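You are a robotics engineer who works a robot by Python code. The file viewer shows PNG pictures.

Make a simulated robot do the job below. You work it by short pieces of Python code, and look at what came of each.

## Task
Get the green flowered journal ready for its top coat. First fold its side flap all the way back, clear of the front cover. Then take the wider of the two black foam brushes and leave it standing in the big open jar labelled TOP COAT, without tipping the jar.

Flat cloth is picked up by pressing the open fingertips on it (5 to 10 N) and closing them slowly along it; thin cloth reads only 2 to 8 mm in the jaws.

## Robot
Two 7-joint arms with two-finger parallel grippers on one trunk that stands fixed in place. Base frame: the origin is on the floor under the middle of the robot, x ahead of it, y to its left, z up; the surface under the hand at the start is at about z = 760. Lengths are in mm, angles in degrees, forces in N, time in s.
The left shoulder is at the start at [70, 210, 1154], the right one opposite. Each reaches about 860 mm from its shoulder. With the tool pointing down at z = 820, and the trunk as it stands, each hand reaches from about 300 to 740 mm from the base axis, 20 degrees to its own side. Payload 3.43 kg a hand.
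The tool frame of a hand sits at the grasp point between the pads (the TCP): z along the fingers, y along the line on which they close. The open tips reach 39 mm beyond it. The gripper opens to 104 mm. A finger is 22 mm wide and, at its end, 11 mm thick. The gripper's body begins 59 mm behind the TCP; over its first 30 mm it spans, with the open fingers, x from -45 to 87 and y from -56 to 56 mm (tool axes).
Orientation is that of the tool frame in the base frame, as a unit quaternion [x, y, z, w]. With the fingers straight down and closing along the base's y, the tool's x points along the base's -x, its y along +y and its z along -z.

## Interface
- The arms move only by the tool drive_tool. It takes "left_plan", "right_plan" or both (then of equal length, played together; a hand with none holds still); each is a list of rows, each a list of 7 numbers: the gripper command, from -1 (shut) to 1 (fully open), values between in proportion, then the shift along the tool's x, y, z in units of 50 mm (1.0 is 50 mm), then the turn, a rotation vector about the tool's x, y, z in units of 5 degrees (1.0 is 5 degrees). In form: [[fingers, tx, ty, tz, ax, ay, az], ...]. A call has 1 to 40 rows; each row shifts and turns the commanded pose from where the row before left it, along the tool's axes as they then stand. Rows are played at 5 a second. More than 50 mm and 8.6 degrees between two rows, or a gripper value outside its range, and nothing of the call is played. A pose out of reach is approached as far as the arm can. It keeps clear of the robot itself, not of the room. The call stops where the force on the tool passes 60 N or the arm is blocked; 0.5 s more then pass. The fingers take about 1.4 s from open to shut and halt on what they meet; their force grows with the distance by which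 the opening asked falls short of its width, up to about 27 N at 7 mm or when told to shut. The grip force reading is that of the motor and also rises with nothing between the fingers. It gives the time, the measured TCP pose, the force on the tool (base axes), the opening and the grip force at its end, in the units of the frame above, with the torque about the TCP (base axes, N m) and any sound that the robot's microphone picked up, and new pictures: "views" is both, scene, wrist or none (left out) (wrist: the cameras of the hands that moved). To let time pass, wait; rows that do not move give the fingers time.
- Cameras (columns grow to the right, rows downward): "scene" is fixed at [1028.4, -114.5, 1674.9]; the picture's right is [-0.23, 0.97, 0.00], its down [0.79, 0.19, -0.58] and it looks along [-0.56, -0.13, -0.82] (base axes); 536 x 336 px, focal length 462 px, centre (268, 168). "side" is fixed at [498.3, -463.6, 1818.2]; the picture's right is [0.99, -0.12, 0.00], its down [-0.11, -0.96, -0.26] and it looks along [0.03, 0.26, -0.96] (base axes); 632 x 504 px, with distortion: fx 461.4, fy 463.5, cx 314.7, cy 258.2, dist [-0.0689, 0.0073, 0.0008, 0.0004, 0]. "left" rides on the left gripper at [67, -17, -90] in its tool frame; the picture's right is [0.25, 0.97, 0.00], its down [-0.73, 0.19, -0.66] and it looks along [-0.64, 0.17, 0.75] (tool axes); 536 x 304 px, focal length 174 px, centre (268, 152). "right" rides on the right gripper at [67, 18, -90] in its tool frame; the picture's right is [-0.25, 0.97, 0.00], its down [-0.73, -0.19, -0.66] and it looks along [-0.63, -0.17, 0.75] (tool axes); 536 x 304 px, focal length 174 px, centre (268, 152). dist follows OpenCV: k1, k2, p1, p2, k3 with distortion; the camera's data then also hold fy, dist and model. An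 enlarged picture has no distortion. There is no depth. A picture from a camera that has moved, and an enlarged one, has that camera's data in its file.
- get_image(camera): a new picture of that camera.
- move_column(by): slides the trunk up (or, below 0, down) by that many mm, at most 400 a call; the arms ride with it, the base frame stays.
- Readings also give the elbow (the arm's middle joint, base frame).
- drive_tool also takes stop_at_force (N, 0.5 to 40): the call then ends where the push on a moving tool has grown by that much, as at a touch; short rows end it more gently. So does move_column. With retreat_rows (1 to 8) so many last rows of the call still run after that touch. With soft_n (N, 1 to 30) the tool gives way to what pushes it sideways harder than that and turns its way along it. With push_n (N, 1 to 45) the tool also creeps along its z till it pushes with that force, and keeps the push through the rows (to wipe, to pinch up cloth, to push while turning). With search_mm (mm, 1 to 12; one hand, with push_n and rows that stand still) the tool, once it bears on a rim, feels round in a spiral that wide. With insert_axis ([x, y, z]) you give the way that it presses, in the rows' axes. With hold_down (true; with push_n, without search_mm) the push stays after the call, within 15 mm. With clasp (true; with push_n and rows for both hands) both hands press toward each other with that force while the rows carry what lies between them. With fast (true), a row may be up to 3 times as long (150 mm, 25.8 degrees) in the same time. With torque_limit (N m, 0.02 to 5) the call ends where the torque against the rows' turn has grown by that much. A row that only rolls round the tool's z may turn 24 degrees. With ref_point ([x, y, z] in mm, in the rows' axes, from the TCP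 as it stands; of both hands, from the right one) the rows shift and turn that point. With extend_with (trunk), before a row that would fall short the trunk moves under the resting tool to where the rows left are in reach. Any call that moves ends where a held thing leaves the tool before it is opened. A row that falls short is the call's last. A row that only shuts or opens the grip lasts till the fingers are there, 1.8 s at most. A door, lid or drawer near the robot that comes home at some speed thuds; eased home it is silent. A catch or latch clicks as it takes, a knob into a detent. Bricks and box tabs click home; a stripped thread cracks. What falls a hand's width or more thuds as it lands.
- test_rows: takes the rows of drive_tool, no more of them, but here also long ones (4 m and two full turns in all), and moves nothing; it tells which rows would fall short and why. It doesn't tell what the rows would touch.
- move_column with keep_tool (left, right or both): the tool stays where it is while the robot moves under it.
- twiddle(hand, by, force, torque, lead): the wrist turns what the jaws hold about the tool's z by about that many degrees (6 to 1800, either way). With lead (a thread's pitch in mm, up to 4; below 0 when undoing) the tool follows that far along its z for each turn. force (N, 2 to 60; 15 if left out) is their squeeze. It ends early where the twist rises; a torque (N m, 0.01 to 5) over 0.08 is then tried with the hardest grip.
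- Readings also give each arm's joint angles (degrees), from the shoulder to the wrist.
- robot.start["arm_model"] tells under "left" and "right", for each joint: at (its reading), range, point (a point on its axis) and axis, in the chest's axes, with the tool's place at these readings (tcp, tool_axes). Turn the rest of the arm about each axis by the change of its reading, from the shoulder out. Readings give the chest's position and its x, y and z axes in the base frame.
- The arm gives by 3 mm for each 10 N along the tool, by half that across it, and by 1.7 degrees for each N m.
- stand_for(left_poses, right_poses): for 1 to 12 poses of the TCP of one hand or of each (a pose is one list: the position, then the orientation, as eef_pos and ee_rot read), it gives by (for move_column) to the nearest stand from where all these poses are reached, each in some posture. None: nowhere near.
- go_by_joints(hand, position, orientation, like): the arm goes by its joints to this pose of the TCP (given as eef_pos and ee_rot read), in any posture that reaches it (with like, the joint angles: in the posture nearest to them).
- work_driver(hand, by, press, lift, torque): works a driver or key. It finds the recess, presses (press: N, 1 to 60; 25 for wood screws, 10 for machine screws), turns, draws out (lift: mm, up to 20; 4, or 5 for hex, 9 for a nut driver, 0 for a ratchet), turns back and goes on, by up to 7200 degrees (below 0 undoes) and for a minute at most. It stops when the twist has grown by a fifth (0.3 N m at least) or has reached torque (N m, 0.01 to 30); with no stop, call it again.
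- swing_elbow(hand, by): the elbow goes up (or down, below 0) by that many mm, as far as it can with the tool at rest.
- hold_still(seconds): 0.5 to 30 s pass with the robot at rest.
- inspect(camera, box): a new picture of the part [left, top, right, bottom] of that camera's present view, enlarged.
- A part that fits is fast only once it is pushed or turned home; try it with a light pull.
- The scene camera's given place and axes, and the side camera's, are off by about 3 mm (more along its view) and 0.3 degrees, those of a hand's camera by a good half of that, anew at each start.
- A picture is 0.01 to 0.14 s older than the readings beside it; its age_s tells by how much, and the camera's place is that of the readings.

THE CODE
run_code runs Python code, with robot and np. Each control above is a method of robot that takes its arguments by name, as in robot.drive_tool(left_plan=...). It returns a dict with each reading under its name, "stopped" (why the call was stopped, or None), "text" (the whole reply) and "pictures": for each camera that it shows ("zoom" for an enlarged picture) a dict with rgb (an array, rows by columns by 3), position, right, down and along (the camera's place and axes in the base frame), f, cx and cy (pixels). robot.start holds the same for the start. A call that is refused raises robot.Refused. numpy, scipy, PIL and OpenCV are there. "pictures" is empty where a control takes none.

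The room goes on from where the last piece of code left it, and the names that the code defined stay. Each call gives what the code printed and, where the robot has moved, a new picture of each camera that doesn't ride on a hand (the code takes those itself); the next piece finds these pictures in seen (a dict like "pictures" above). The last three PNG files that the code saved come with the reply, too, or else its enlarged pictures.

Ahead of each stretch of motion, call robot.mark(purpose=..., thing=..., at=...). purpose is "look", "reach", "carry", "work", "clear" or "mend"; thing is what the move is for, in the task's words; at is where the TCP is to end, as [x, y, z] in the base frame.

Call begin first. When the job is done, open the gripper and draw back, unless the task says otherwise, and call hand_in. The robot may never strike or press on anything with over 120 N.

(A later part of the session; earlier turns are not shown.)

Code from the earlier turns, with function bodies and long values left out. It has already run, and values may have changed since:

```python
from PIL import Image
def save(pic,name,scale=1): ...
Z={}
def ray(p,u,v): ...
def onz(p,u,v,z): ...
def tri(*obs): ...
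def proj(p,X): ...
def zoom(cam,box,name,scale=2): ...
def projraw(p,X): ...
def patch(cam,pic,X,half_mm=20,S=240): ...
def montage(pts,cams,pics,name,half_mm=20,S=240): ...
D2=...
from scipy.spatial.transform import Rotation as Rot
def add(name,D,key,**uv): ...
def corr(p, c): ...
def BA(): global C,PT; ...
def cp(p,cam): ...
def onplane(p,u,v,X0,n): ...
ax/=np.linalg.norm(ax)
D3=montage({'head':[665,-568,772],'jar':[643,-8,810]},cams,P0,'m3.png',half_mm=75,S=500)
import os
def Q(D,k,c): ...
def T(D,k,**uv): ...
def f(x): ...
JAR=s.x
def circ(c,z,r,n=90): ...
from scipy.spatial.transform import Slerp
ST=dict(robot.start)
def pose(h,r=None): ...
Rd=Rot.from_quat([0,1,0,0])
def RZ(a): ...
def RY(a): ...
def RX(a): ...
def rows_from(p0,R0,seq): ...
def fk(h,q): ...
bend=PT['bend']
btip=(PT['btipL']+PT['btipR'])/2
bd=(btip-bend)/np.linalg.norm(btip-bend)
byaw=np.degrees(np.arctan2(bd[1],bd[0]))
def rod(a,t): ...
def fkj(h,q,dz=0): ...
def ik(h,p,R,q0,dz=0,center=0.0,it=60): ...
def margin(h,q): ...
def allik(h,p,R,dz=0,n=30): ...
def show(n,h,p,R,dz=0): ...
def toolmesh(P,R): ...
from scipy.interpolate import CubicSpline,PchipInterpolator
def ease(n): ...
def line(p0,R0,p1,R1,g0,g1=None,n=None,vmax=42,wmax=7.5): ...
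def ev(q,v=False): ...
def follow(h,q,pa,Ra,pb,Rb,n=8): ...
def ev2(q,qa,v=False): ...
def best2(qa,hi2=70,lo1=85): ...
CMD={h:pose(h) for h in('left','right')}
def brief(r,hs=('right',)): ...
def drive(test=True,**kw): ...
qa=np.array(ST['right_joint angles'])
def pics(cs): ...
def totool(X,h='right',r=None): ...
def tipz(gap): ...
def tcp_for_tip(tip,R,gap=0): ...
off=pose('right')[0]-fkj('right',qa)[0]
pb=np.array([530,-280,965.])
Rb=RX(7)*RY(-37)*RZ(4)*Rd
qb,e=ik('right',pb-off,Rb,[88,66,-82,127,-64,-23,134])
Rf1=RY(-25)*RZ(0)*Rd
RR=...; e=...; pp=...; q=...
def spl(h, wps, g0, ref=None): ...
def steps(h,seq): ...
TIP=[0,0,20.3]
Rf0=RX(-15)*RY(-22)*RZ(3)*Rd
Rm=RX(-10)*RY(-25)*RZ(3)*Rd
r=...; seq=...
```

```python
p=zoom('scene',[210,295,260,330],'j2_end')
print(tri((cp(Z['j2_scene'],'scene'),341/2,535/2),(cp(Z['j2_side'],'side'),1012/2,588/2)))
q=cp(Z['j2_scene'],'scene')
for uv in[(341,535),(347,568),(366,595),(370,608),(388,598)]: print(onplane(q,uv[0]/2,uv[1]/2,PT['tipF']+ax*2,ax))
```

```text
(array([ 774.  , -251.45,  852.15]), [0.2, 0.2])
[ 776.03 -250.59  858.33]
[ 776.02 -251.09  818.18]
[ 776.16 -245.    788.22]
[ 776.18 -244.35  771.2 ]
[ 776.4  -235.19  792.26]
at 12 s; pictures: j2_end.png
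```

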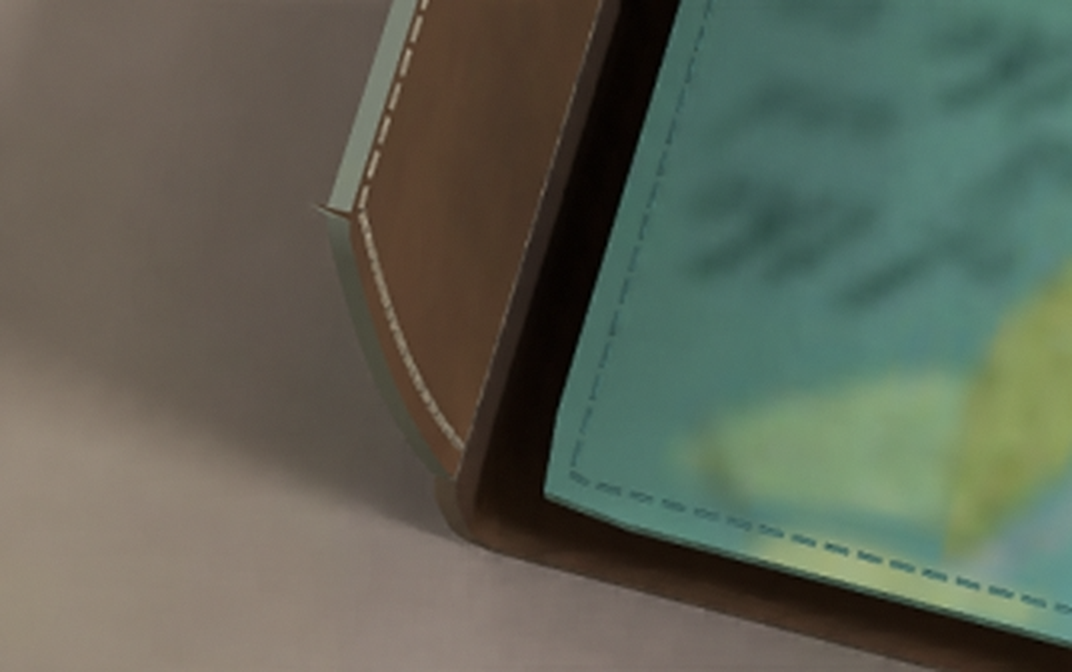

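```python
def Rfl(sx,fw): return RX(sx)*RY(-fw)*RZ(2)*Rd
seq=spl('right',[(3,[660,-262,830],Rfl(-9,21),-1),(2,[660,-277,819],Rfl(-6,20),-1),(3,[660,-289,802],Rfl(-3,20),-1)],-1,TIP)
steps('right',seq)
r=drive(right=seq,views='wrist')
save(r['pictures']['right'],'r2.png',2)
p=zoom('scene',[170,190,345,336],'j3_scene');p=zoom('side',[310,190,450,330],'j3_side')
```

```text
mm [10. 10.  9. 10.  9.  8.  7.  6.] deg [1.5 1.5 1.5 1.7 1.5 1.2 1.  0.8]
right err [-0.86 -1.3   0.05] 0.36
t 14.2 stopped None
right {'eef_pos': [652.2, -289.3, 821.1], 'ee_rot': [-0.022, 0.985, -0.031, 0.171], 'force': [0.2, 0.3, 0.2], 'torque': [0.0, -0.01, -0.01], 'finger_gap': 0.1, 'grasp_force': 24.5, 'joint angles': [93.0, 34.5, -113.8, 75.0, -56.4, -7.7, 128.8], 'elbow': [377.5, -387.1, 1156.6]}
{"right joints allow a turn about the tool's z of": [50.0, -310.0], 'trunk travel left (down, up)': [-649.0, 291.0], 'chest position': [5.0, 0.2, 1153.7]}
at 14 s; pictures: scene, side, r2.png, j3_scene.png, j3_side.png
```

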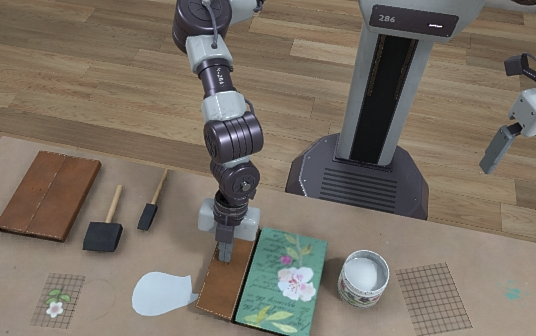

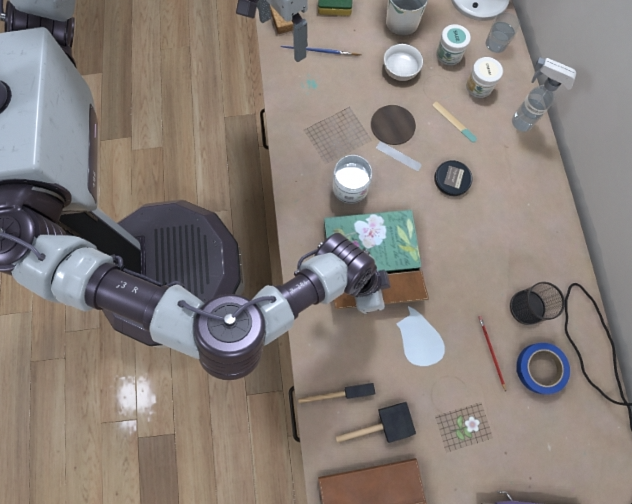

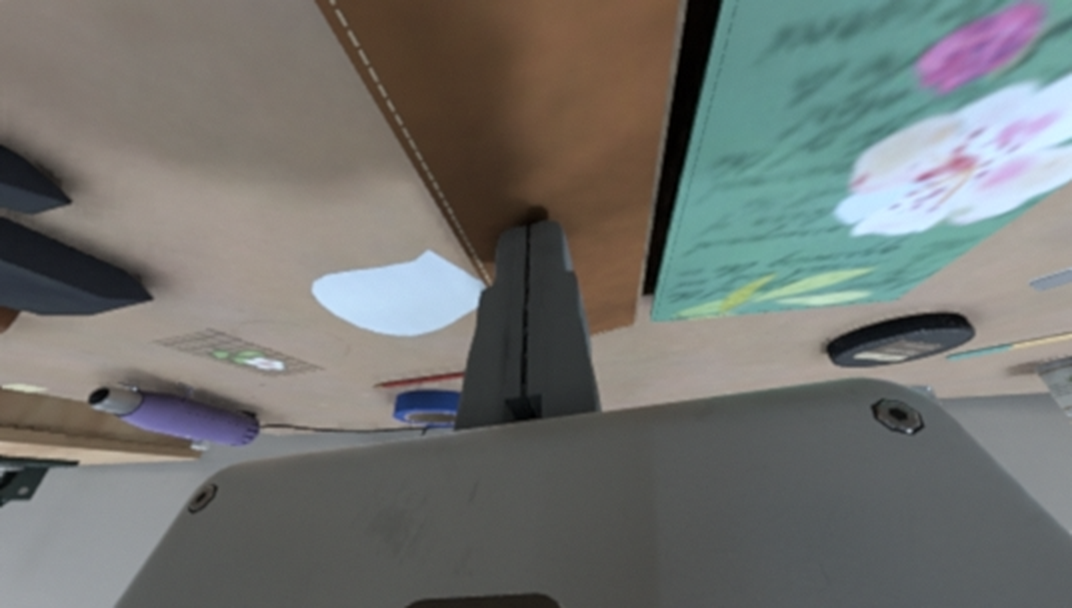

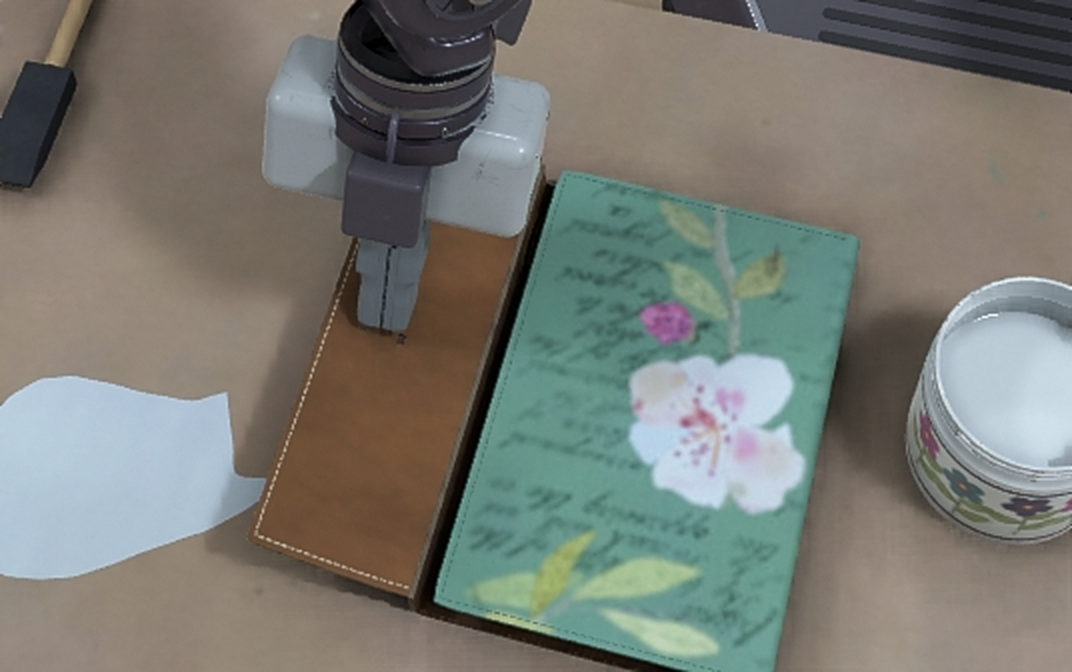

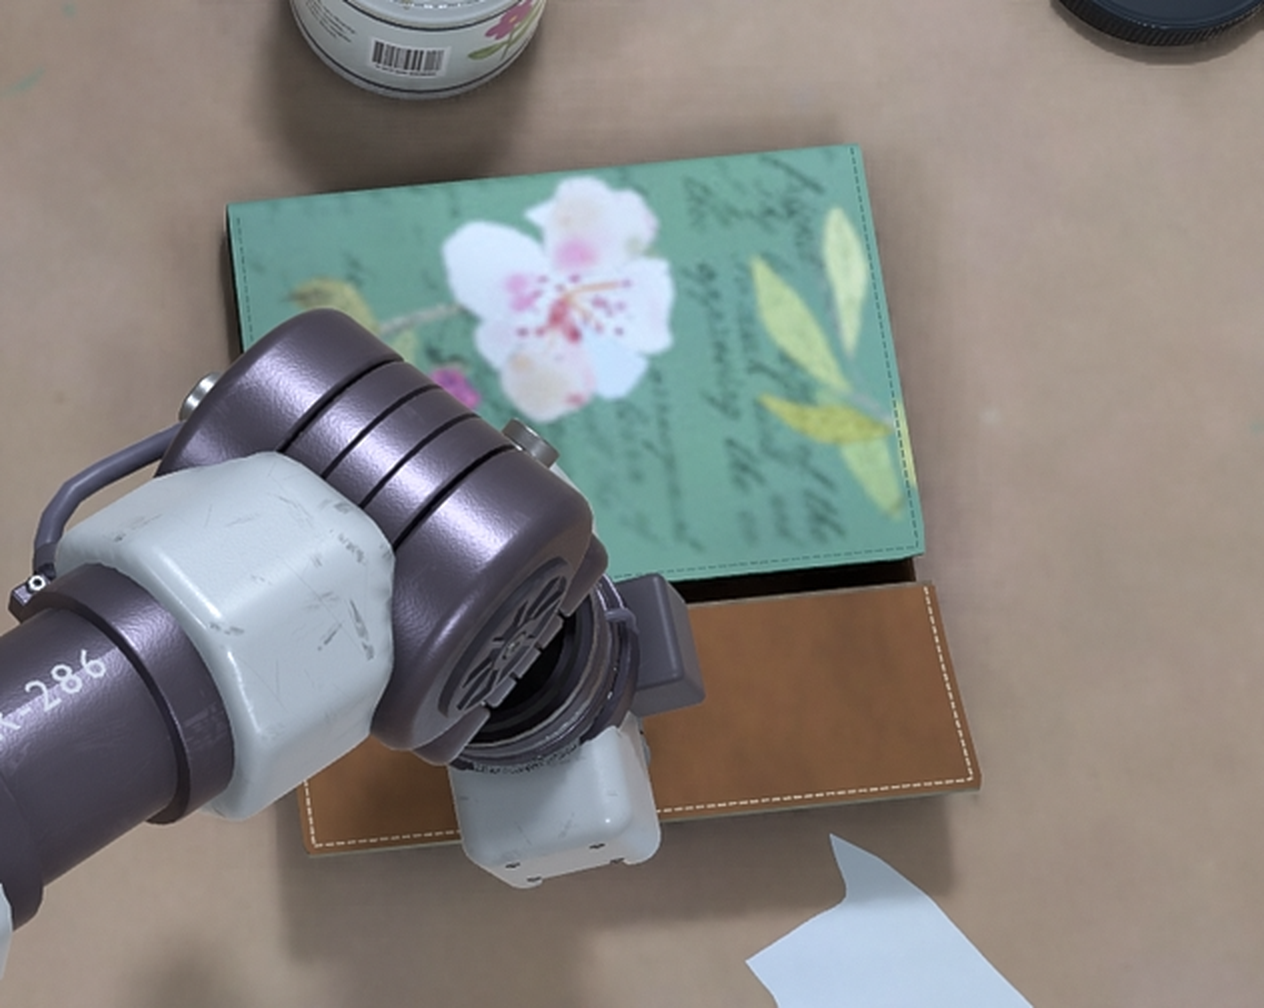

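```python
X,e=tri((cp(Z['j3_scene'],'scene'),251/2,540/2),(cp(Z['j3_side'],'side'),980/2,788/2));print(X,e,np.degrees(np.arctan2(X[2]-781,X[1]+246.5)))
P2=pics(['scene','side'])
D5=montage({'tipF':X,'spineN':[567.8,-90,783],'hingeF':[775,-244,775]},['scene','side'],P2,'m5.png',half_mm=20,S=360)
```

```text
[ 772.96 -315.54  798.87] [0.4, 0.4] 165.48813597329098
at 14 s; pictures: m5.png
```

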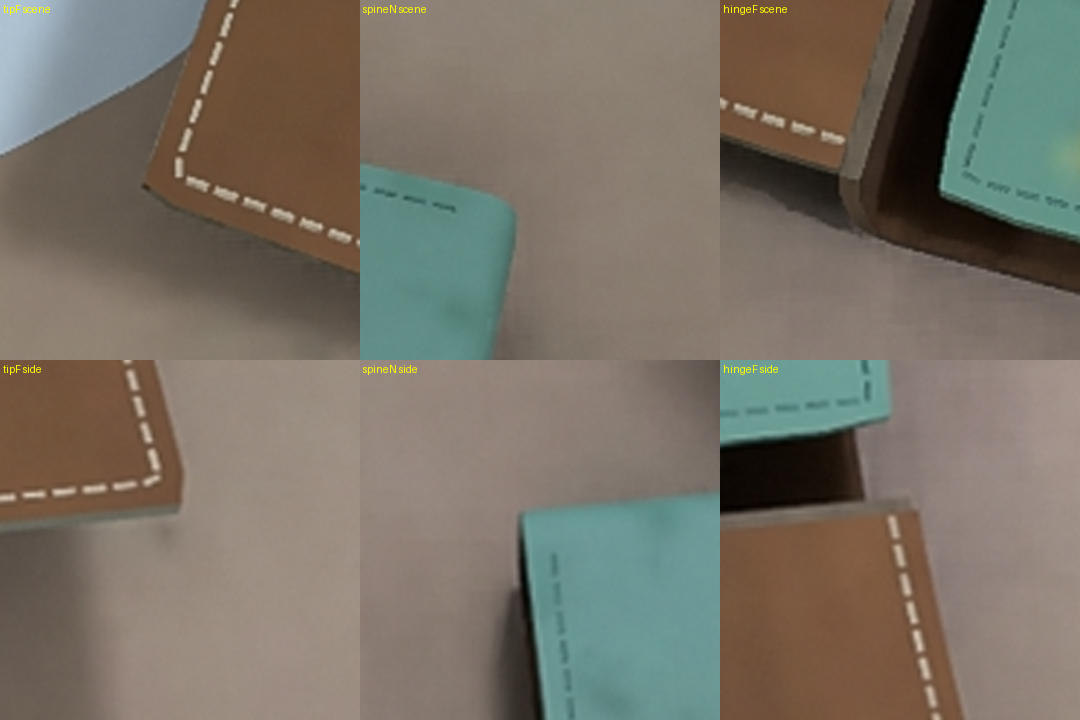

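```python
seq=spl('right',[(4,[660,-293,785],Rfl(-1,20),-1)],-1,TIP)
r=drive(right=seq,stop_at_force=2.0)
P2=pics(['scene','side'])
D5=montage({'tipF':[773,-318,778],'spineN':[567.8,-90,783],'hingeF':[775,-244,775]},['scene','side'],P2,'m5.png',half_mm=20,S=360)
```

```text
right err [ 0.74 -1.23  5.83] 1.12
t 15.6 stopped stopped in row 4 (right hand): the force on the tool changed by as much as was asked; the commanded pose now lies on the row's line, as far along as the tool got
right {'eef_pos': [653.8, -293.9, 809.9], 'ee_rot': [-0.02, 0.985, -0.021, 0.171], 'force': [-0.1, -0.2, 0.1], 'torque': [0.01, 0.05, -0.02], 'finger_gap': 0.1, 'grasp_force': 24.0, 'joint angles': [91.6, 35.3, -113.3, 74.1, -54.7, -7.1, 127.5], 'elbow': [375.8, -391.5, 1148.5]}
{"right joints allow a turn about the tool's z of": [50.0, -310.0], 'trunk travel left (down, up)': [-649.0, 291.0], 'chest position': [4.9, 0.0, 1153.7], 'stopped in row 4 (right hand)': "the force on the tool changed by as much as was asked; the commanded pose now lies on the row's line, as far along as the tool got"}
at 16 s; pictures: scene, side, m5.png
```

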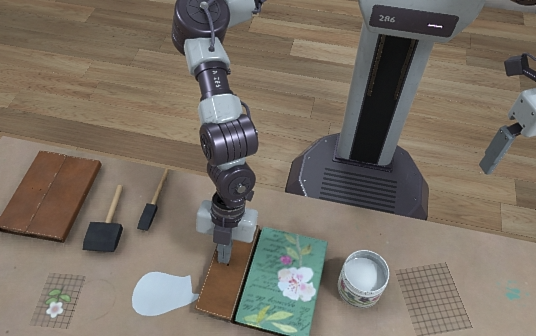

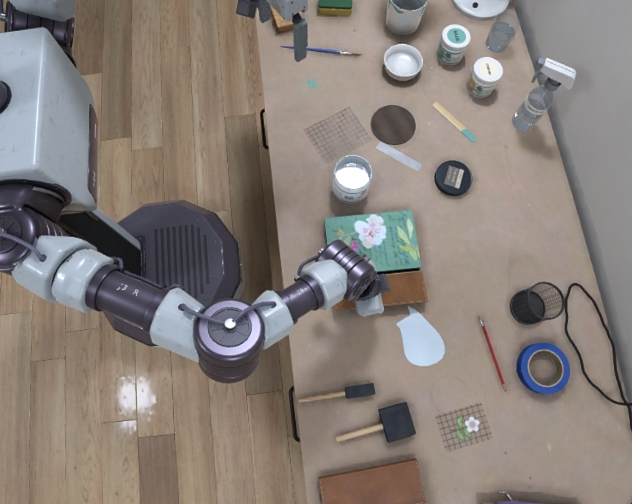

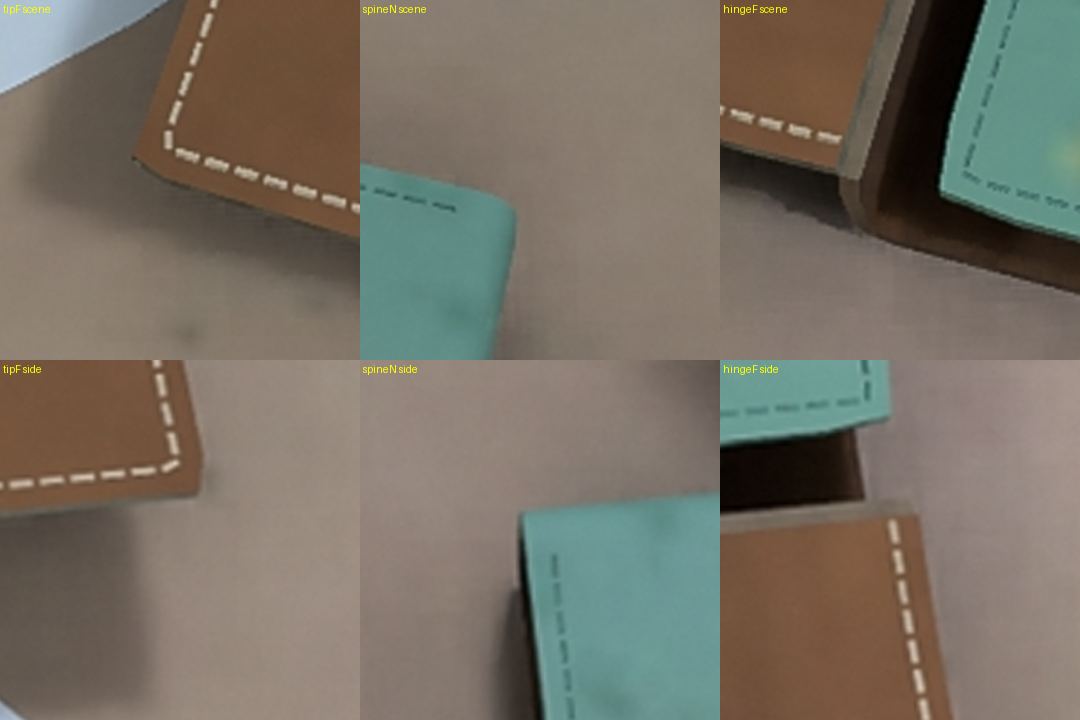

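```python
X,e=T(D5,'tipF',scene=(133,158),side=(200,492));print(X,e,np.degrees(np.arctan2(X[2]-781,X[1]+246.5)))
print(T(D5,'hingeF',scene=(840,168),side=(918,514)))
print(r['text'])
pr,Rr=pose('right');print('tip',pr+Rr.apply(TIP),'low corner',pr+Rr.apply([10,0,20.3]))
```

```text
[ 772.75 -318.93  789.46] [0.2, 0.2] 173.33889735206355
(array([ 775.18, -247.24,  782.88]), [0.1, 0.1])
time_s: 15.6
left_eef_pos: [513.2, 171.5, 1126.7]
left_ee_rot: [-0.26, 0.966, 0.0, -0.002]
left_force: [-1.0, 0.1, -0.4]
left_torque: [0.0, -0.02, 0.01]
left_finger_gap: 104.0
left_grasp_force: 0.1
left_joint angles: [148.0, 14.5, -143.8, 95.6, -51.5, 52.0, -168.0]
left_elbow: [277.8, 276.9, 1435.9]
right_eef_pos: [653.8, -293.9, 809.9]
right_ee_rot: [-0.02, 0.985, -0.021, 0.171]
right_force: [-0.1, -0.2, 0.1]
right_torque: [0.01, 0.05, -0.02]
right_finger_gap: 0.1
right_grasp_force: 24.0
right_joint angles: [91.6, 35.3, -113.3, 74.1, -54.7, -7.1, 127.5]
right_elbow: [375.8, -391.5, 1148.5]
right joints allow a turn about the tool's z of: [50.0, -310.0]
trunk travel left (down, up): [-649.0, 291.0]
chest position: [4.9, 0.0, 1153.7]
chest axes: [[1.0, 0.0, -0.0043], [0.0, 1.0, 0.0006], [0.0043, -0.0006, 1.0]]
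stopped in row 4 (right hand): the force on the tool changed by as much as was asked; the commanded pose now lies on the row's line, as far along as the tool got
tip [ 660.65 -294.6   790.8 ] low corner [ 651.25 -295.07  787.45]
at 16 s; pictures: none, as the robot has not moved
```

```python
p=zoom('scene',[205,245,245,275],'c1');p=zoom('right',[200,60,340,160],'c2')
save(robot.get_image(camera='right')['pictures']['right'],'r3.png',2)
```

```text
at 16 s; pictures: c1.png, c2.png, r3.png
```

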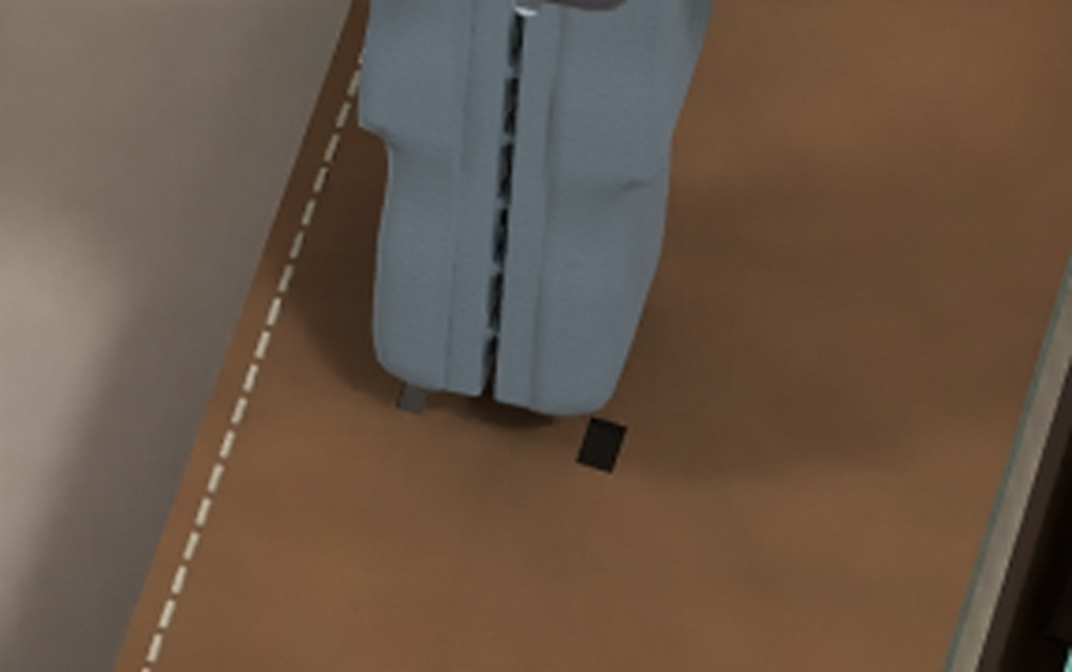

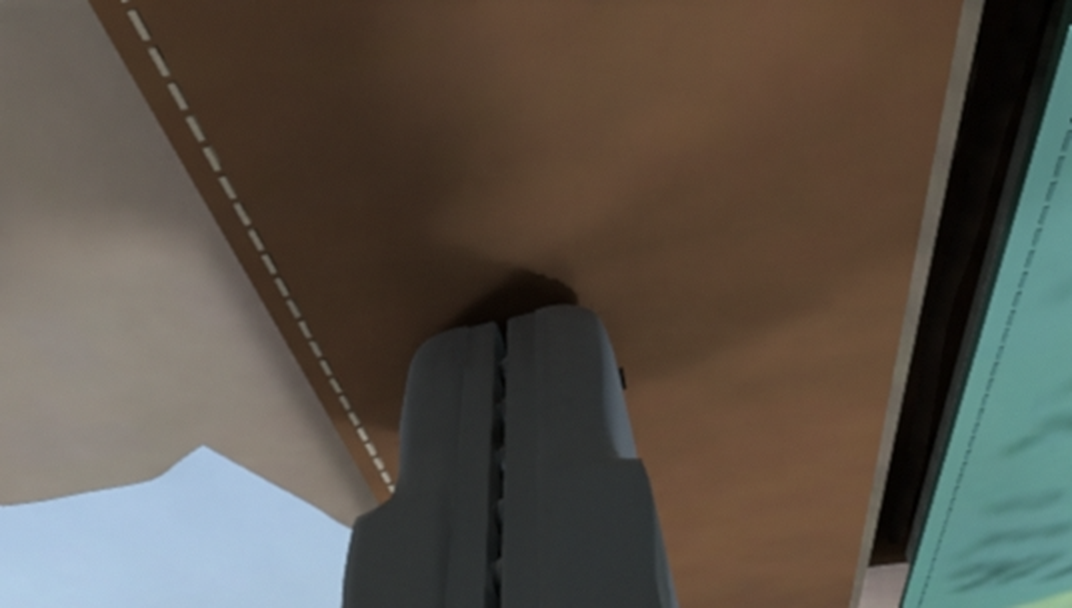

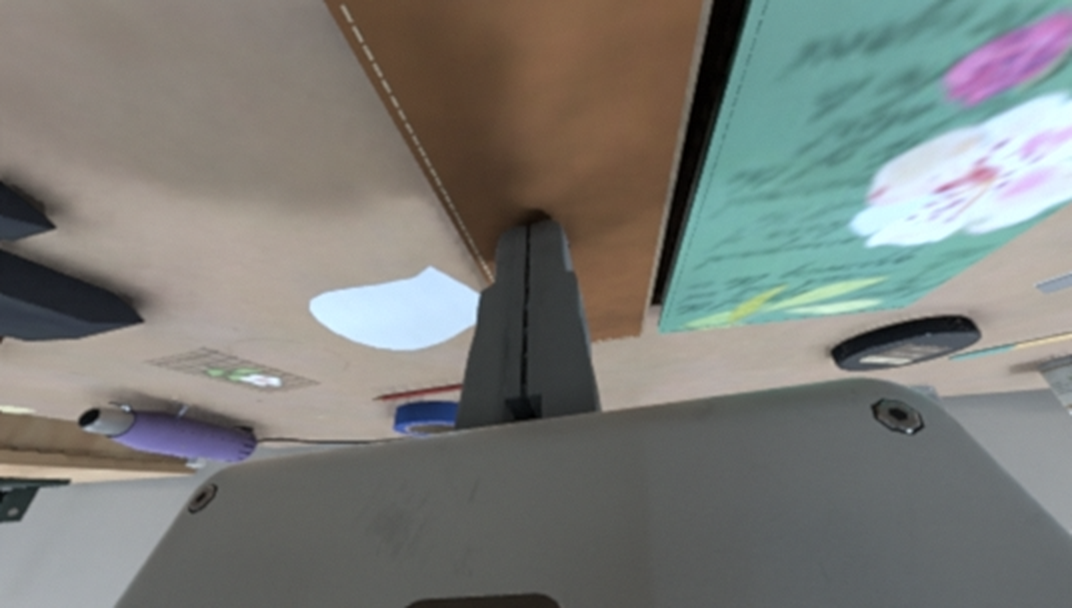

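```python
q1=cp(Z['c1'],'scene');q2=cp(Z['c2'],'right')
print('hole edge',tri((q1,620/2,448/2),(q2,625/2,378/2)))
X,e=tri((q1,620/2,448/2),(q2,625/2,378/2))
print('front tip seen by scene',onplane(q1,490/2,398/2,pr+Rr.apply([-10.5,0,0]),Rr.apply([1,0,0])),'model',pr+Rr.apply([-10.5,0,20.3]))
print('low tip seen by wrist',onplane(q2,503/2,322/2,pr+Rr.apply([10.5,0,0]),Rr.apply([1,0,0])))
```

```text
hole edge (array([ 668.53, -279.13,  784.54]), [0.9, 0.9])
front tip seen by scene [ 670.46 -291.15  794.11] model [ 670.53 -294.11  794.33]
low tip seen by wrist [ 650.24 -290.39  788.11]
at 16 s; pictures: none, as the robot has not moved
```

```python
p,R=CMD['right']
seq=[(p+[0,0,-1.0*k],R,-1) for k in range(1,7)]
r=drive(right=seq,stop_at_force=1.8)
P2=pics(['scene','side'])
D5=montage({'tipF':[773,-318,778],'spineN':[567.8,-90,783],'hingeF':[775,-244,775]},['scene','side'],P2,'m5.png',half_mm=20,S=360)
```

```text
right err [-0.1  0.1  6. ] 0.11
t 16.7 stopped stopped in row 3 (right hand): the force on the tool changed by as much as was asked; the commanded pose now lies on the row's line, as far along as the tool got
right {'eef_pos': [653.7, -293.8, 809.9], 'ee_rot': [-0.02, 0.985, -0.02, 0.171], 'force': [-0.4, -1.2, 1.4], 'torque': [-0.02, 0.02, 0.02], 'finger_gap': 0.1, 'grasp_force': 24.7, 'joint angles': [91.5, 35.4, -113.2, 74.2, -54.8, -7.3, 127.6], 'elbow': [375.8, -391.5, 1148.5]}
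{"right joints allow a turn about the tool's z of": [60.0, -310.0], 'trunk travel left (down, up)': [-649.0, 291.0], 'chest position': [4.9, 0.0, 1153.7], 'stopped in row 3 (right hand)': "the force on the tool changed by as much as was asked; the commanded pose now lies on the row's line, as far along as the tool got"}
at 17 s; pictures: scene, side, m5.png
```

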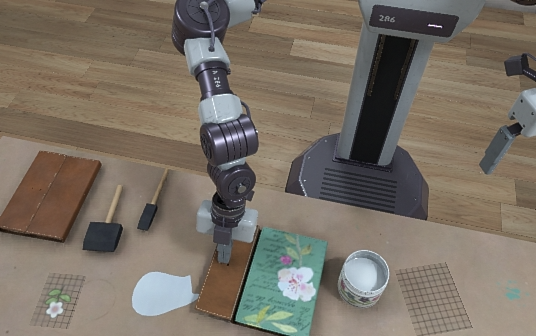

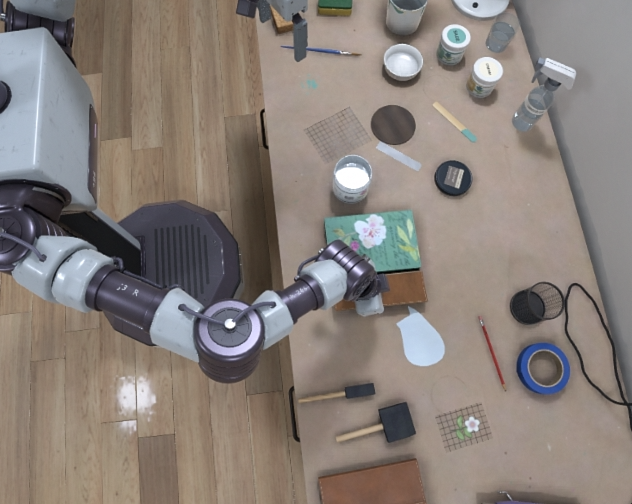

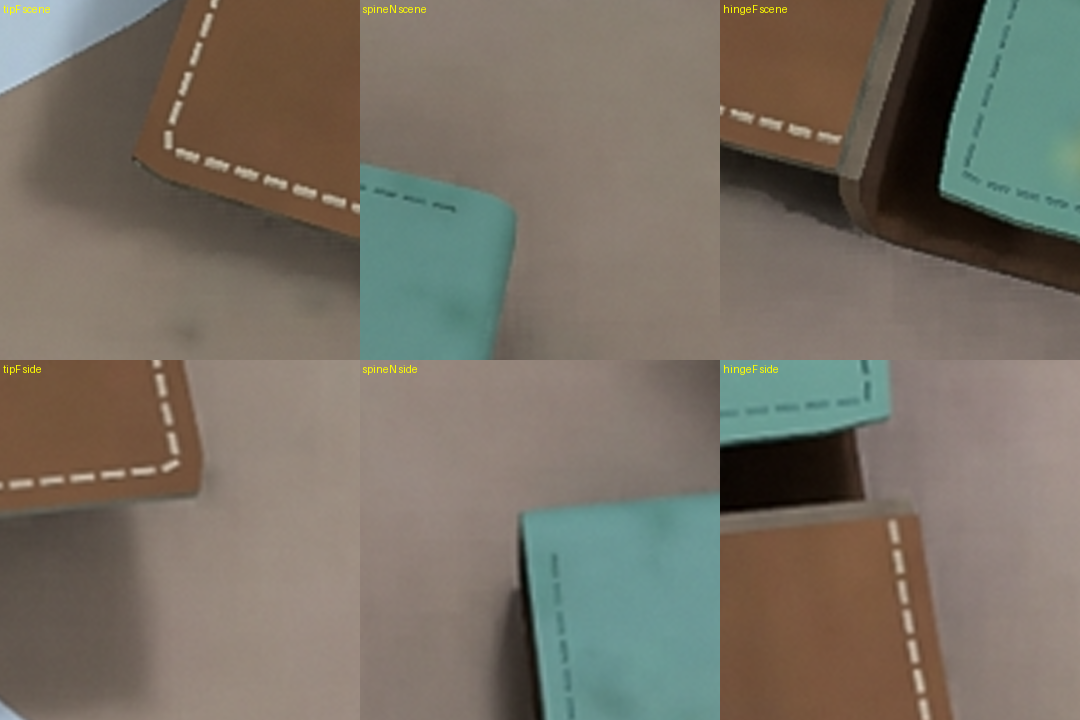

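```python
def gcmd(gap): return gap/52-1
neck=np.array([632.0,-572.2,770.2]);hd=(neck-bend)/np.linalg.norm(neck-bend)
A=22;Rp=RZ(byaw)*RY(-A)*Rd
G=bend+hd*48
# TCP at the grasp: low tip corner 0.5 mm over the table at the handle's width, pad middle over G
def grasp_tcp(gap,clear):
    p=G-Rp.apply([2,0,tipz(13)]);p[2]=760.4+clear-Rp.apply([10.5,0,tipz(gap)])[2];return p
pg=grasp_tcp(13,0.5);print(G,pg)
ph=pg-Rp.apply([0,0,42])
# whole rest of the job, tested only
for head in(65,80):
    Rj=RZ(head-180)*RY(90)*RY(-A)*Rd
    ts=[(CMD['right'][0]+[0,-20,50],CMD['right'][1],0),(ph,Rp,0),(pg,Rp,0),(pg+[0,0,80],Rp,0),(np.array([643,-9,990])-Rj.apply([0,0,20]),Rj,0),(np.array([643,-9,884])-Rj.apply([0,0,20]),Rj,0)]
    print(head,robot.test_rows(right_plan=rows_from(*CMD['right'],ts))['text'])
p,R=CMD['right'];sl=Slerp([0,1],Rot.concatenate([R,Rp]))
seq=spl('right',[(2,p+[-8,-10,30],R,gcmd(6)),(5,[600,-450,865],sl(.6),gcmd(30)),(4,ph+[-4,12,26],Rp,gcmd(30)),(2,ph,Rp,gcmd(30))],-1)
steps('right',seq)
robot.mark(purpose='reach',thing='wider black foam brush',at=pg.tolist())
r=drive(right=seq,views='wrist')
save(r['pictures']['right'],'r2.png',2)
P3=pics(['scene','side','right'])
D6=montage({'grasp':G+[0,0,10],'tipF':[773,-318,778]},['scene','side'],P3,'m6.png',half_mm=55,S=450)
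```

```text
[ 577.54 -579.89  768.21] [ 570.96 -580.84  785.86]
65 right hand would fall short: row 5, 6 (row 5: joint 5, 7 at its end (1 is at the shoulder); short by 219.0 mm and 54.0 degrees; another posture of the arm reaches the last pose; with extend_with the robot looks for a place from which the rows are in reach)
80 right hand would fall short: row 5, 6 (row 5: joint 5, 7 at its end (1 is at the shoulder); short by 166.0 mm and 38.0 degrees; another posture of the arm reaches the last pose; with extend_with the robot looks for a place from which the rows are in reach)
mm [18. 15. 18. 29. 36. 38. 35. 37. 40. 35. 20. 13. 16.] deg [0.  0.  0.3 0.8 1.1 1.2 1.  0.9 1.  0.8 0.3 0.  0. ]
right err [ 0.11  1.99 -1.2 ] 0.64
t 20.3 stopped None
right {'eef_pos': [555.5, -581.1, 823.6], 'ee_rot': [-0.068, 0.979, 0.018, 0.193], 'force': [0.0, 0.5, -0.2], 'torque': [-0.03, 0.02, -0.01], 'finger_gap': 30.6, 'grasp_force': 0.0, 'joint angles': [94.5, 65.6, -119.2, 62.3, -45.3, 15.9, 86.5], 'elbow': [246.1, -522.3, 1151.1]}
{"right joints allow a turn about the tool's z of": [100.0, -270.0], 'trunk travel left (down, up)': [-649.0, 291.0], 'chest position': [4.9, -2.6, 1153.5]}
at 20 s; pictures: scene, side, r2.png, m6.png
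```

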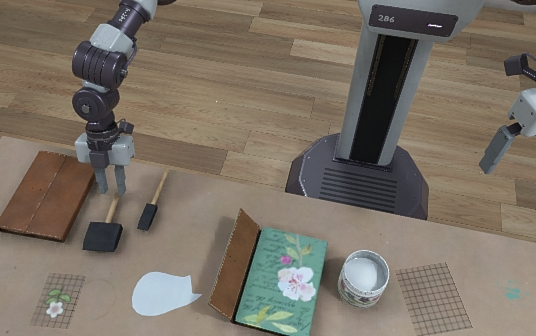

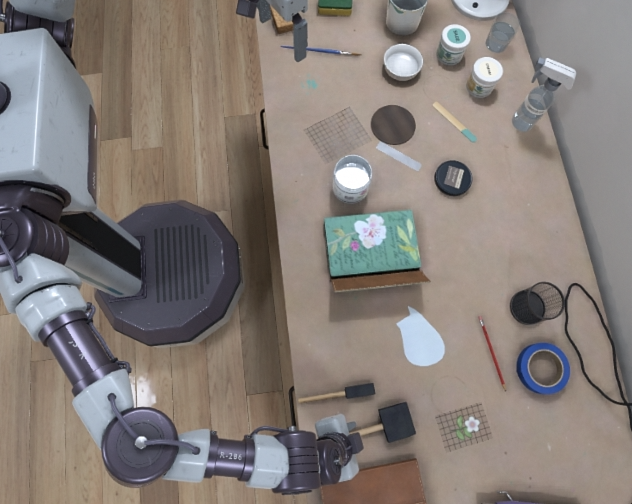

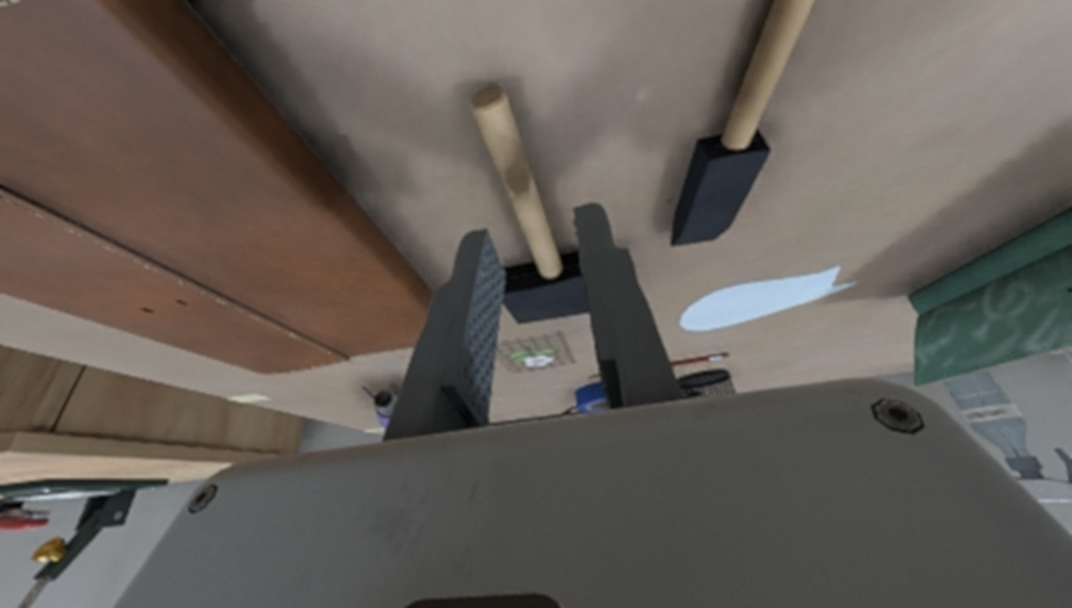

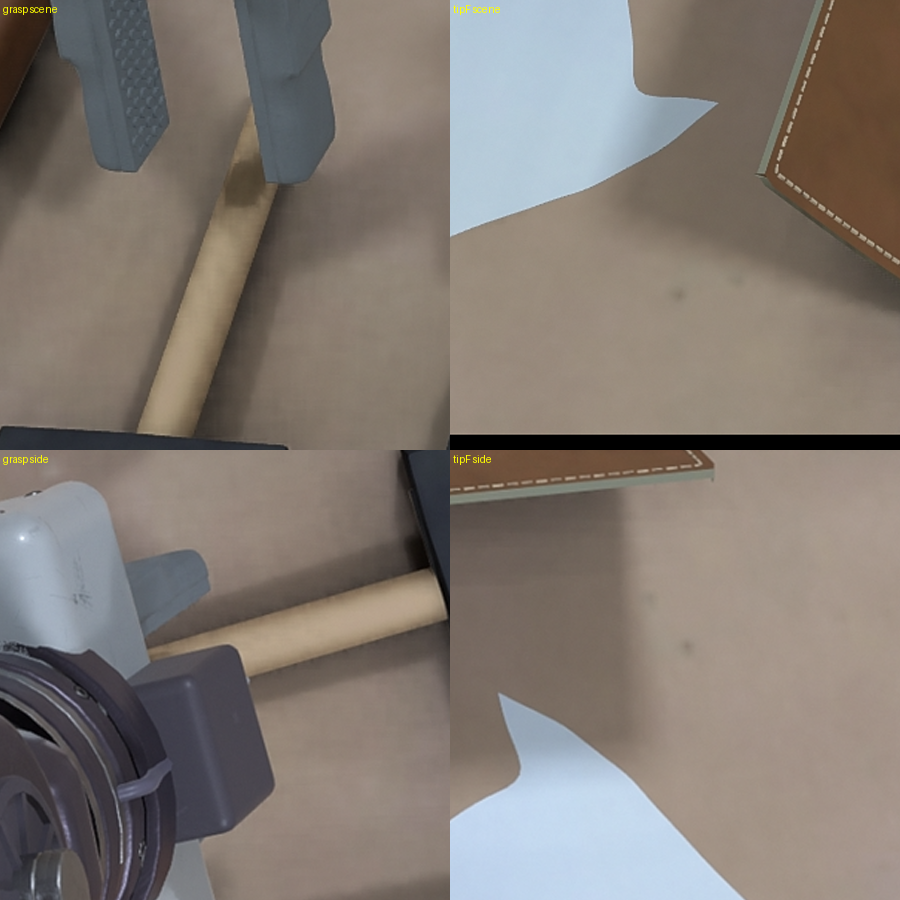

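```python
def fang(X): return np.degrees(np.arctan2(X[2]-781.5,X[1]+246.8))
X,e=T(D6,'tipF',scene=(765,177),side=(714,467));print(X,e,fang(X))
XF=X
Da=montage({'tipF':XF},['scene','side'],pics(['scene','side']),'m7a.png',half_mm=15,S=360)
r=robot.hold_still(seconds=2);ST.update(r);print(r['time_s'],r['right_eef_pos'])
Db=montage({'tipF':XF},['scene','side'],pics(['scene','side']),'m7b.png',half_mm=15,S=360)
im=Image.new('RGB',(720,720));im.paste(Image.open('m7a.png'),(0,0));im.paste(Image.open('m7b.png'),(360,0));os.remove('m7a.png');os.remove('m7b.png');im.save('m7.png')
p=zoom('scene',[190,195,340,336],'j4_scene')
```

```text
[ 773.69 -284.42  842.46] [0.5, 0.5] 121.68366480322202
22.3 [555.3, -581.1, 823.8]
at 22 s; pictures: scene, side, m7.png, j4_scene.png
```

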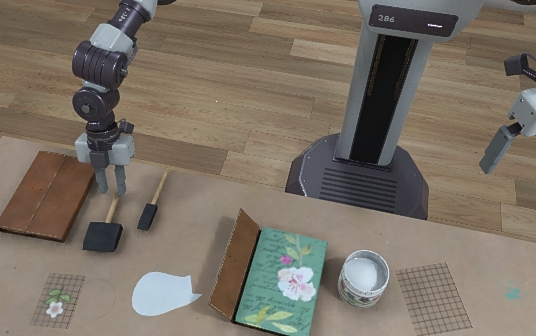

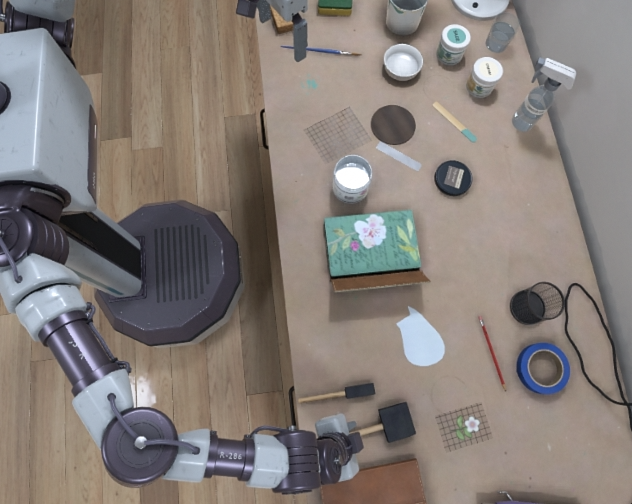

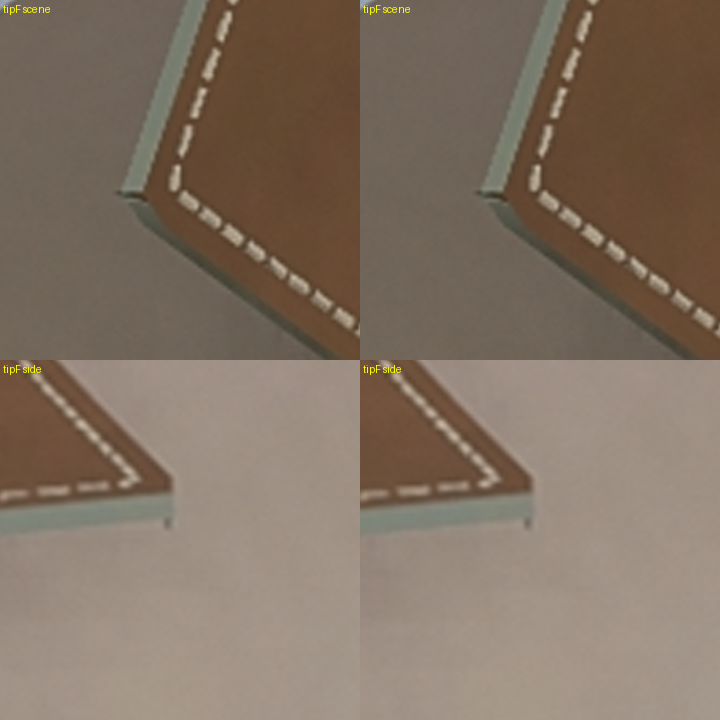

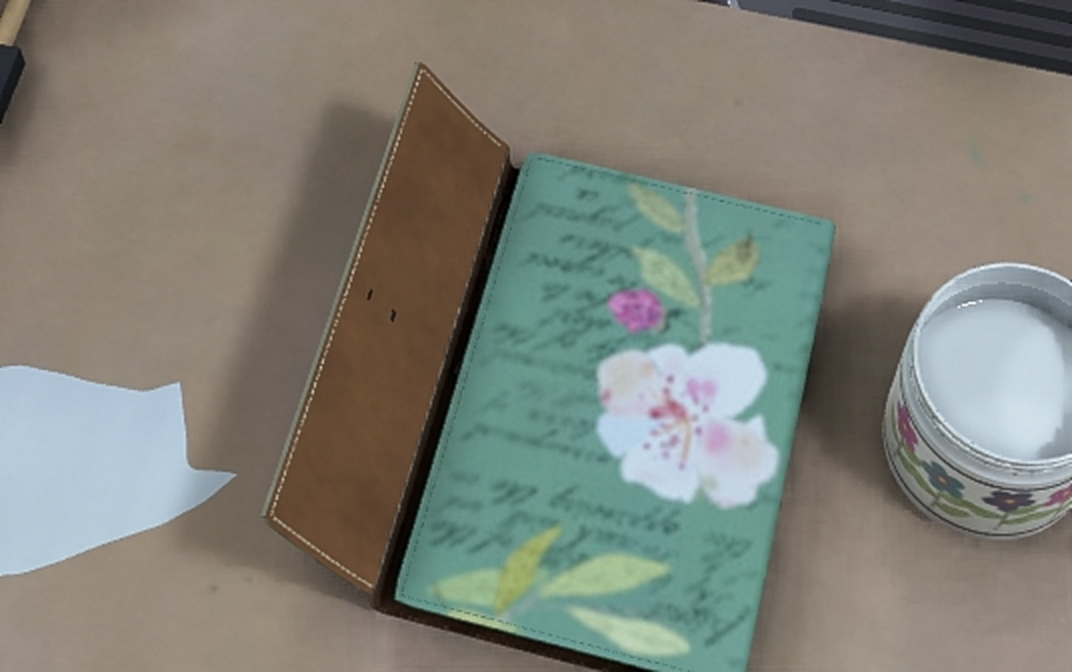

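```python
pz=zoom('right',[215,30,315,170],'h1')
qn=np.array(ST['right_joint angles']);off=pose('right')[0]-fkj('right',qn)[0];print(off)
q0,e=ik('right',pg+[0,0,60]-off,Rp,qn,center=8);print(np.round(q0),e)
for head in(65,80):
    Rj=RZ(head-180)*RY(90)*RY(-A)*Rd;pj=np.array([643,-9,985])-Rj.apply([0,0,20])
    q1,e=ik('right',pj-off,Rj,[90,35,-100,85,-25,15,-100],center=8);print(head,np.round(q1),e)
    Rl=None;tot=0
    for s in np.linspace(0,1,9):
        P,R,pts,_=fkj('right',q0+(q1-q0)*s);R=Rot.from_matrix(R)
        if Rl is not None: tot+=np.degrees((Rl.inv()*R).magnitude())
        Rl=R;print('  ',np.round(P),'z',R.apply([0,0,1]),'brush',(R*Rp.inv()).apply(bd),round(tot))
```

```text
[ 2.22 -1.24 -3.32]
[  92.   63. -109.   56.  -54.   15.   81.] 0.00013613143710880827
65 [ 84.  40. -91.  94. -19.   8. -99.] 0.00011782774869962829
   [ 569. -580.  849.] z [ 0.37  0.05 -0.93] brush [0.99 0.14 0.03] 0
   [ 610. -518.  856.] z [ 0.43  0.13 -0.89] brush [0.79 0.6  0.08] 30
   [ 643. -451.  865.] z [ 0.48  0.22 -0.85] brush [0.42 0.91 0.06] 60
   [ 667. -379.  877.] z [ 0.51  0.32 -0.8 ] brush [-0.02  1.   -0.05] 89
   [ 680. -305.  893.] z [ 0.53  0.43 -0.73] brush [-0.4   0.88 -0.24] 118
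   [ 683. -230.  913.] z [ 0.52  0.54 -0.66] brush [-0.6   0.63 -0.49] 147
   [ 676. -157.  937.] z [ 0.5   0.65 -0.57] brush [-0.59  0.33 -0.74] 174
   [659. -88. 965.] z [ 0.45  0.75 -0.48] brush [-0.37  0.09 -0.92] 202
   [633. -25. 996.] z [ 0.39  0.84 -0.37] brush [-0.01 -0.03 -1.  ] 229
80 [  86.   35.  -94.   79.  -21.   32. -107.] 3.968325992997851e-05
   [ 569. -580.  849.] z [ 0.37  0.05 -0.93] brush [0.99 0.14 0.03] 0
   [ 612. -516.  859.] z [ 0.43  0.16 -0.89] brush [0.78 0.61 0.1 ] 31
   [ 645. -448.  871.] z [ 0.46  0.28 -0.84] brush [0.38 0.92 0.1 ] 61
   [ 669. -376.  885.] z [ 0.47  0.4  -0.78] brush [-0.09  1.    0.01] 92
   [ 683. -302.  902.] z [ 0.46  0.52 -0.72] brush [-0.5   0.85 -0.18] 122
   [ 686. -228.  922.] z [ 0.42  0.64 -0.64] brush [-0.7   0.56 -0.43] 152
   [ 679. -157.  944.] z [ 0.35  0.75 -0.56] brush [-0.67  0.25 -0.7 ] 182
   [663. -89. 969.] z [ 0.27  0.84 -0.47] brush [-0.4   0.03 -0.91] 211
   [638. -26. 996.] z [ 0.16  0.91 -0.37] brush [-0.01 -0.03 -1.  ] 241
at 22 s; pictures: h1.png
```

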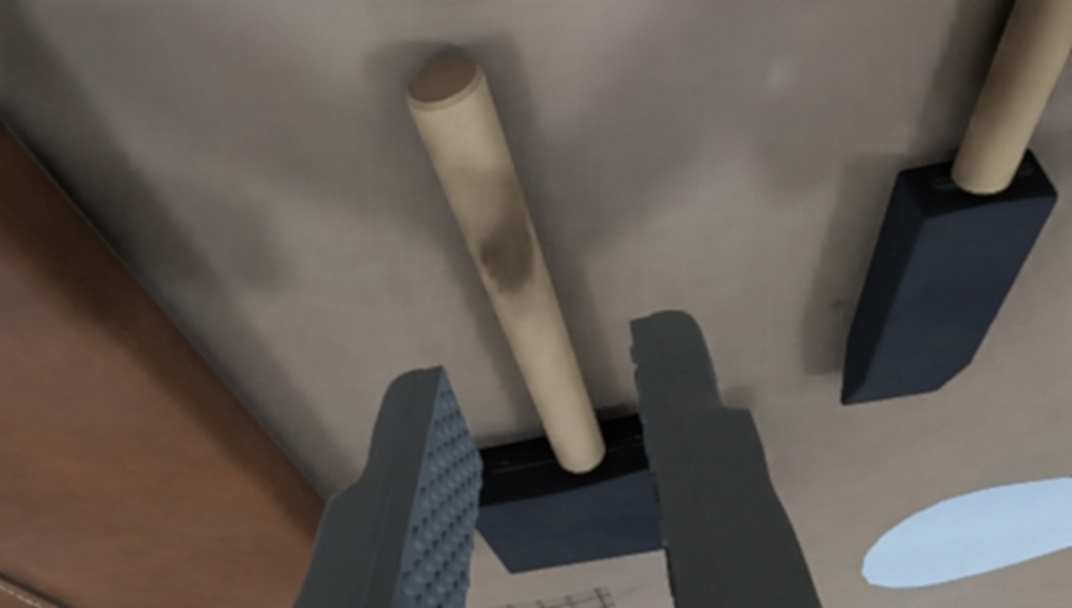

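```python
qh=cp(Z['h1'],'right')
E,e=tri((qh,445/2,79/2),(Q(D2,'bend','side'),590,350),(Q(D2,'bend','right'),578,809),(Q(D2,'bend','scene'),590,135));print('end',E,e,onz(qh,445/2,79/2,766.8))
N,e=tri((qh,580/2,450/2),(Q(D3,'head','side'),146,764),(Q(D3,'head','right'),186,1650));print('neck',N,e)
print('in tool',totool(onz(qh,445/2,79/2,766.8)),totool(onz(qh,580/2,450/2,770.2)))
pr,Rr=pose('right')
for uv in[(443,367),(631,320)]: print('finger',totool(onplane(qh,uv[0]/2,uv[1]/2,pr+Rr.apply([10.5,0,0]),Rr.apply([1,0,0]))))
print('dia',np.linalg.norm(onz(qh,406/2,97/2,766.8)-onz(qh,485/2,73/2,766.8)))
HEAD=42
Rb0=RZ(byaw)*RY(-np.degrees(np.arcsin(bd[2])))   # brush frame as it lies
def carry(p0,R0,p1,R1,n=30):
    w=(R1*R0.inv()).as_rotvec();an=np.linalg.norm(w)
    if w[2]<0: w=w/an*(an-2*np.pi)
    t=np.arange(1,n+1)/n
    sr=PchipInterpolator([0,.06,.16,.88,1],[0,0,.075,.92,1])(t)
    sx=PchipInterpolator([0,.06,.2,.8,1],[0,0,.1,.84,1])(t)
    sz=PchipInterpolator([0,.04,.2,.5,.8,1],[0,.05,.42,.85,1.02,1])(t)
    return [(p0+(p1-p0)*[a,a,b],Rot.from_rotvec(w*c)*R0,-1) for a,b,c in zip(sx,sz,sr)]
Rj=RZ(HEAD-180)*RY(90)*Rb0.inv()*Rp
tipt=Rp.inv().apply(btip-pg);pj=np.array([JAR[0],JAR[1],866])-Rj.apply(tipt);print(tipt,pj)
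cs=carry(pg,Rp,pj,Rj)
cor=Rp.inv().apply(np.array([PT['btipL'],PT['btipR'],[629,-537,761],[638,-604,762],bend])-pg)
for p,R,_ in cs[::2]:
    c=p+R.apply(cor);print(np.round(p),np.round(c[c[:,2].argmin()]))
rows=rows_from(*CMD['right'],[(pg,Rp,-1)]+cs+[(pj-[0,0,102],Rj,-1)])
print(np.round(np.linalg.norm(np.array(rows)[:,4:],axis=1)*5,1))
print(robot.test_rows(right_plan=rows)['text'])
```

```text
end [ 529.72 -586.91  765.24] [0.6, 0.1, 0.7, 0.3] [ 528.06 -586.66  766.8 ]
neck [ 632.43 -572.53  768.38] [0.4, 0.3, 0.6]
in tool [47.33 -2.21 42.16] [-48.32  -2.2   77.79]
finger [ 10.5  -13.74  24.68]
finger [10.5  17.96 25.61]
dia 12.595362113802276
[-112.36    0.14   60.74] [629.6  -21.   992.44]
[ 571. -581.  794.] [ 629. -537.  769.]
[ 572. -574.  823.] [ 628. -528.  797.]
[ 575. -542.  858.] [ 626. -493.  829.]
[ 579. -508.  885.] [ 624. -456.  852.]
[ 583. -468.  909.] [ 622. -415.  870.]
[ 588. -423.  930.] [ 620. -370.  884.]
[ 593. -373.  948.] [ 641. -264.  890.]
[ 598. -321.  961.] [ 630. -218.  885.]
[ 604. -269.  973.] [ 623. -178.  879.]
[ 609. -218.  983.] [ 621. -145.  874.]
[ 614. -171.  991.] [ 624. -118.  870.]
[ 618. -129.  996.] [631. -97. 868.]
[622. -94. 997.] [640. -79. 867.]
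[625. -62. 996.] [651. -62. 866.]
[628. -34. 994.] [661. -44. 867.]
[0.  0.  0.1 3.6 6.4 6.4 6.3 6.8 7.3 7.8 8.1 8.4 8.7 8.9 9.  9.1 9.1 9.1
 9.  8.8 8.6 8.3 7.9 7.5 7.1 6.6 6.  5.3 4.7 4.3 4.1 0. ]
every row is in reach
at 22 s; pictures: scene, side
```

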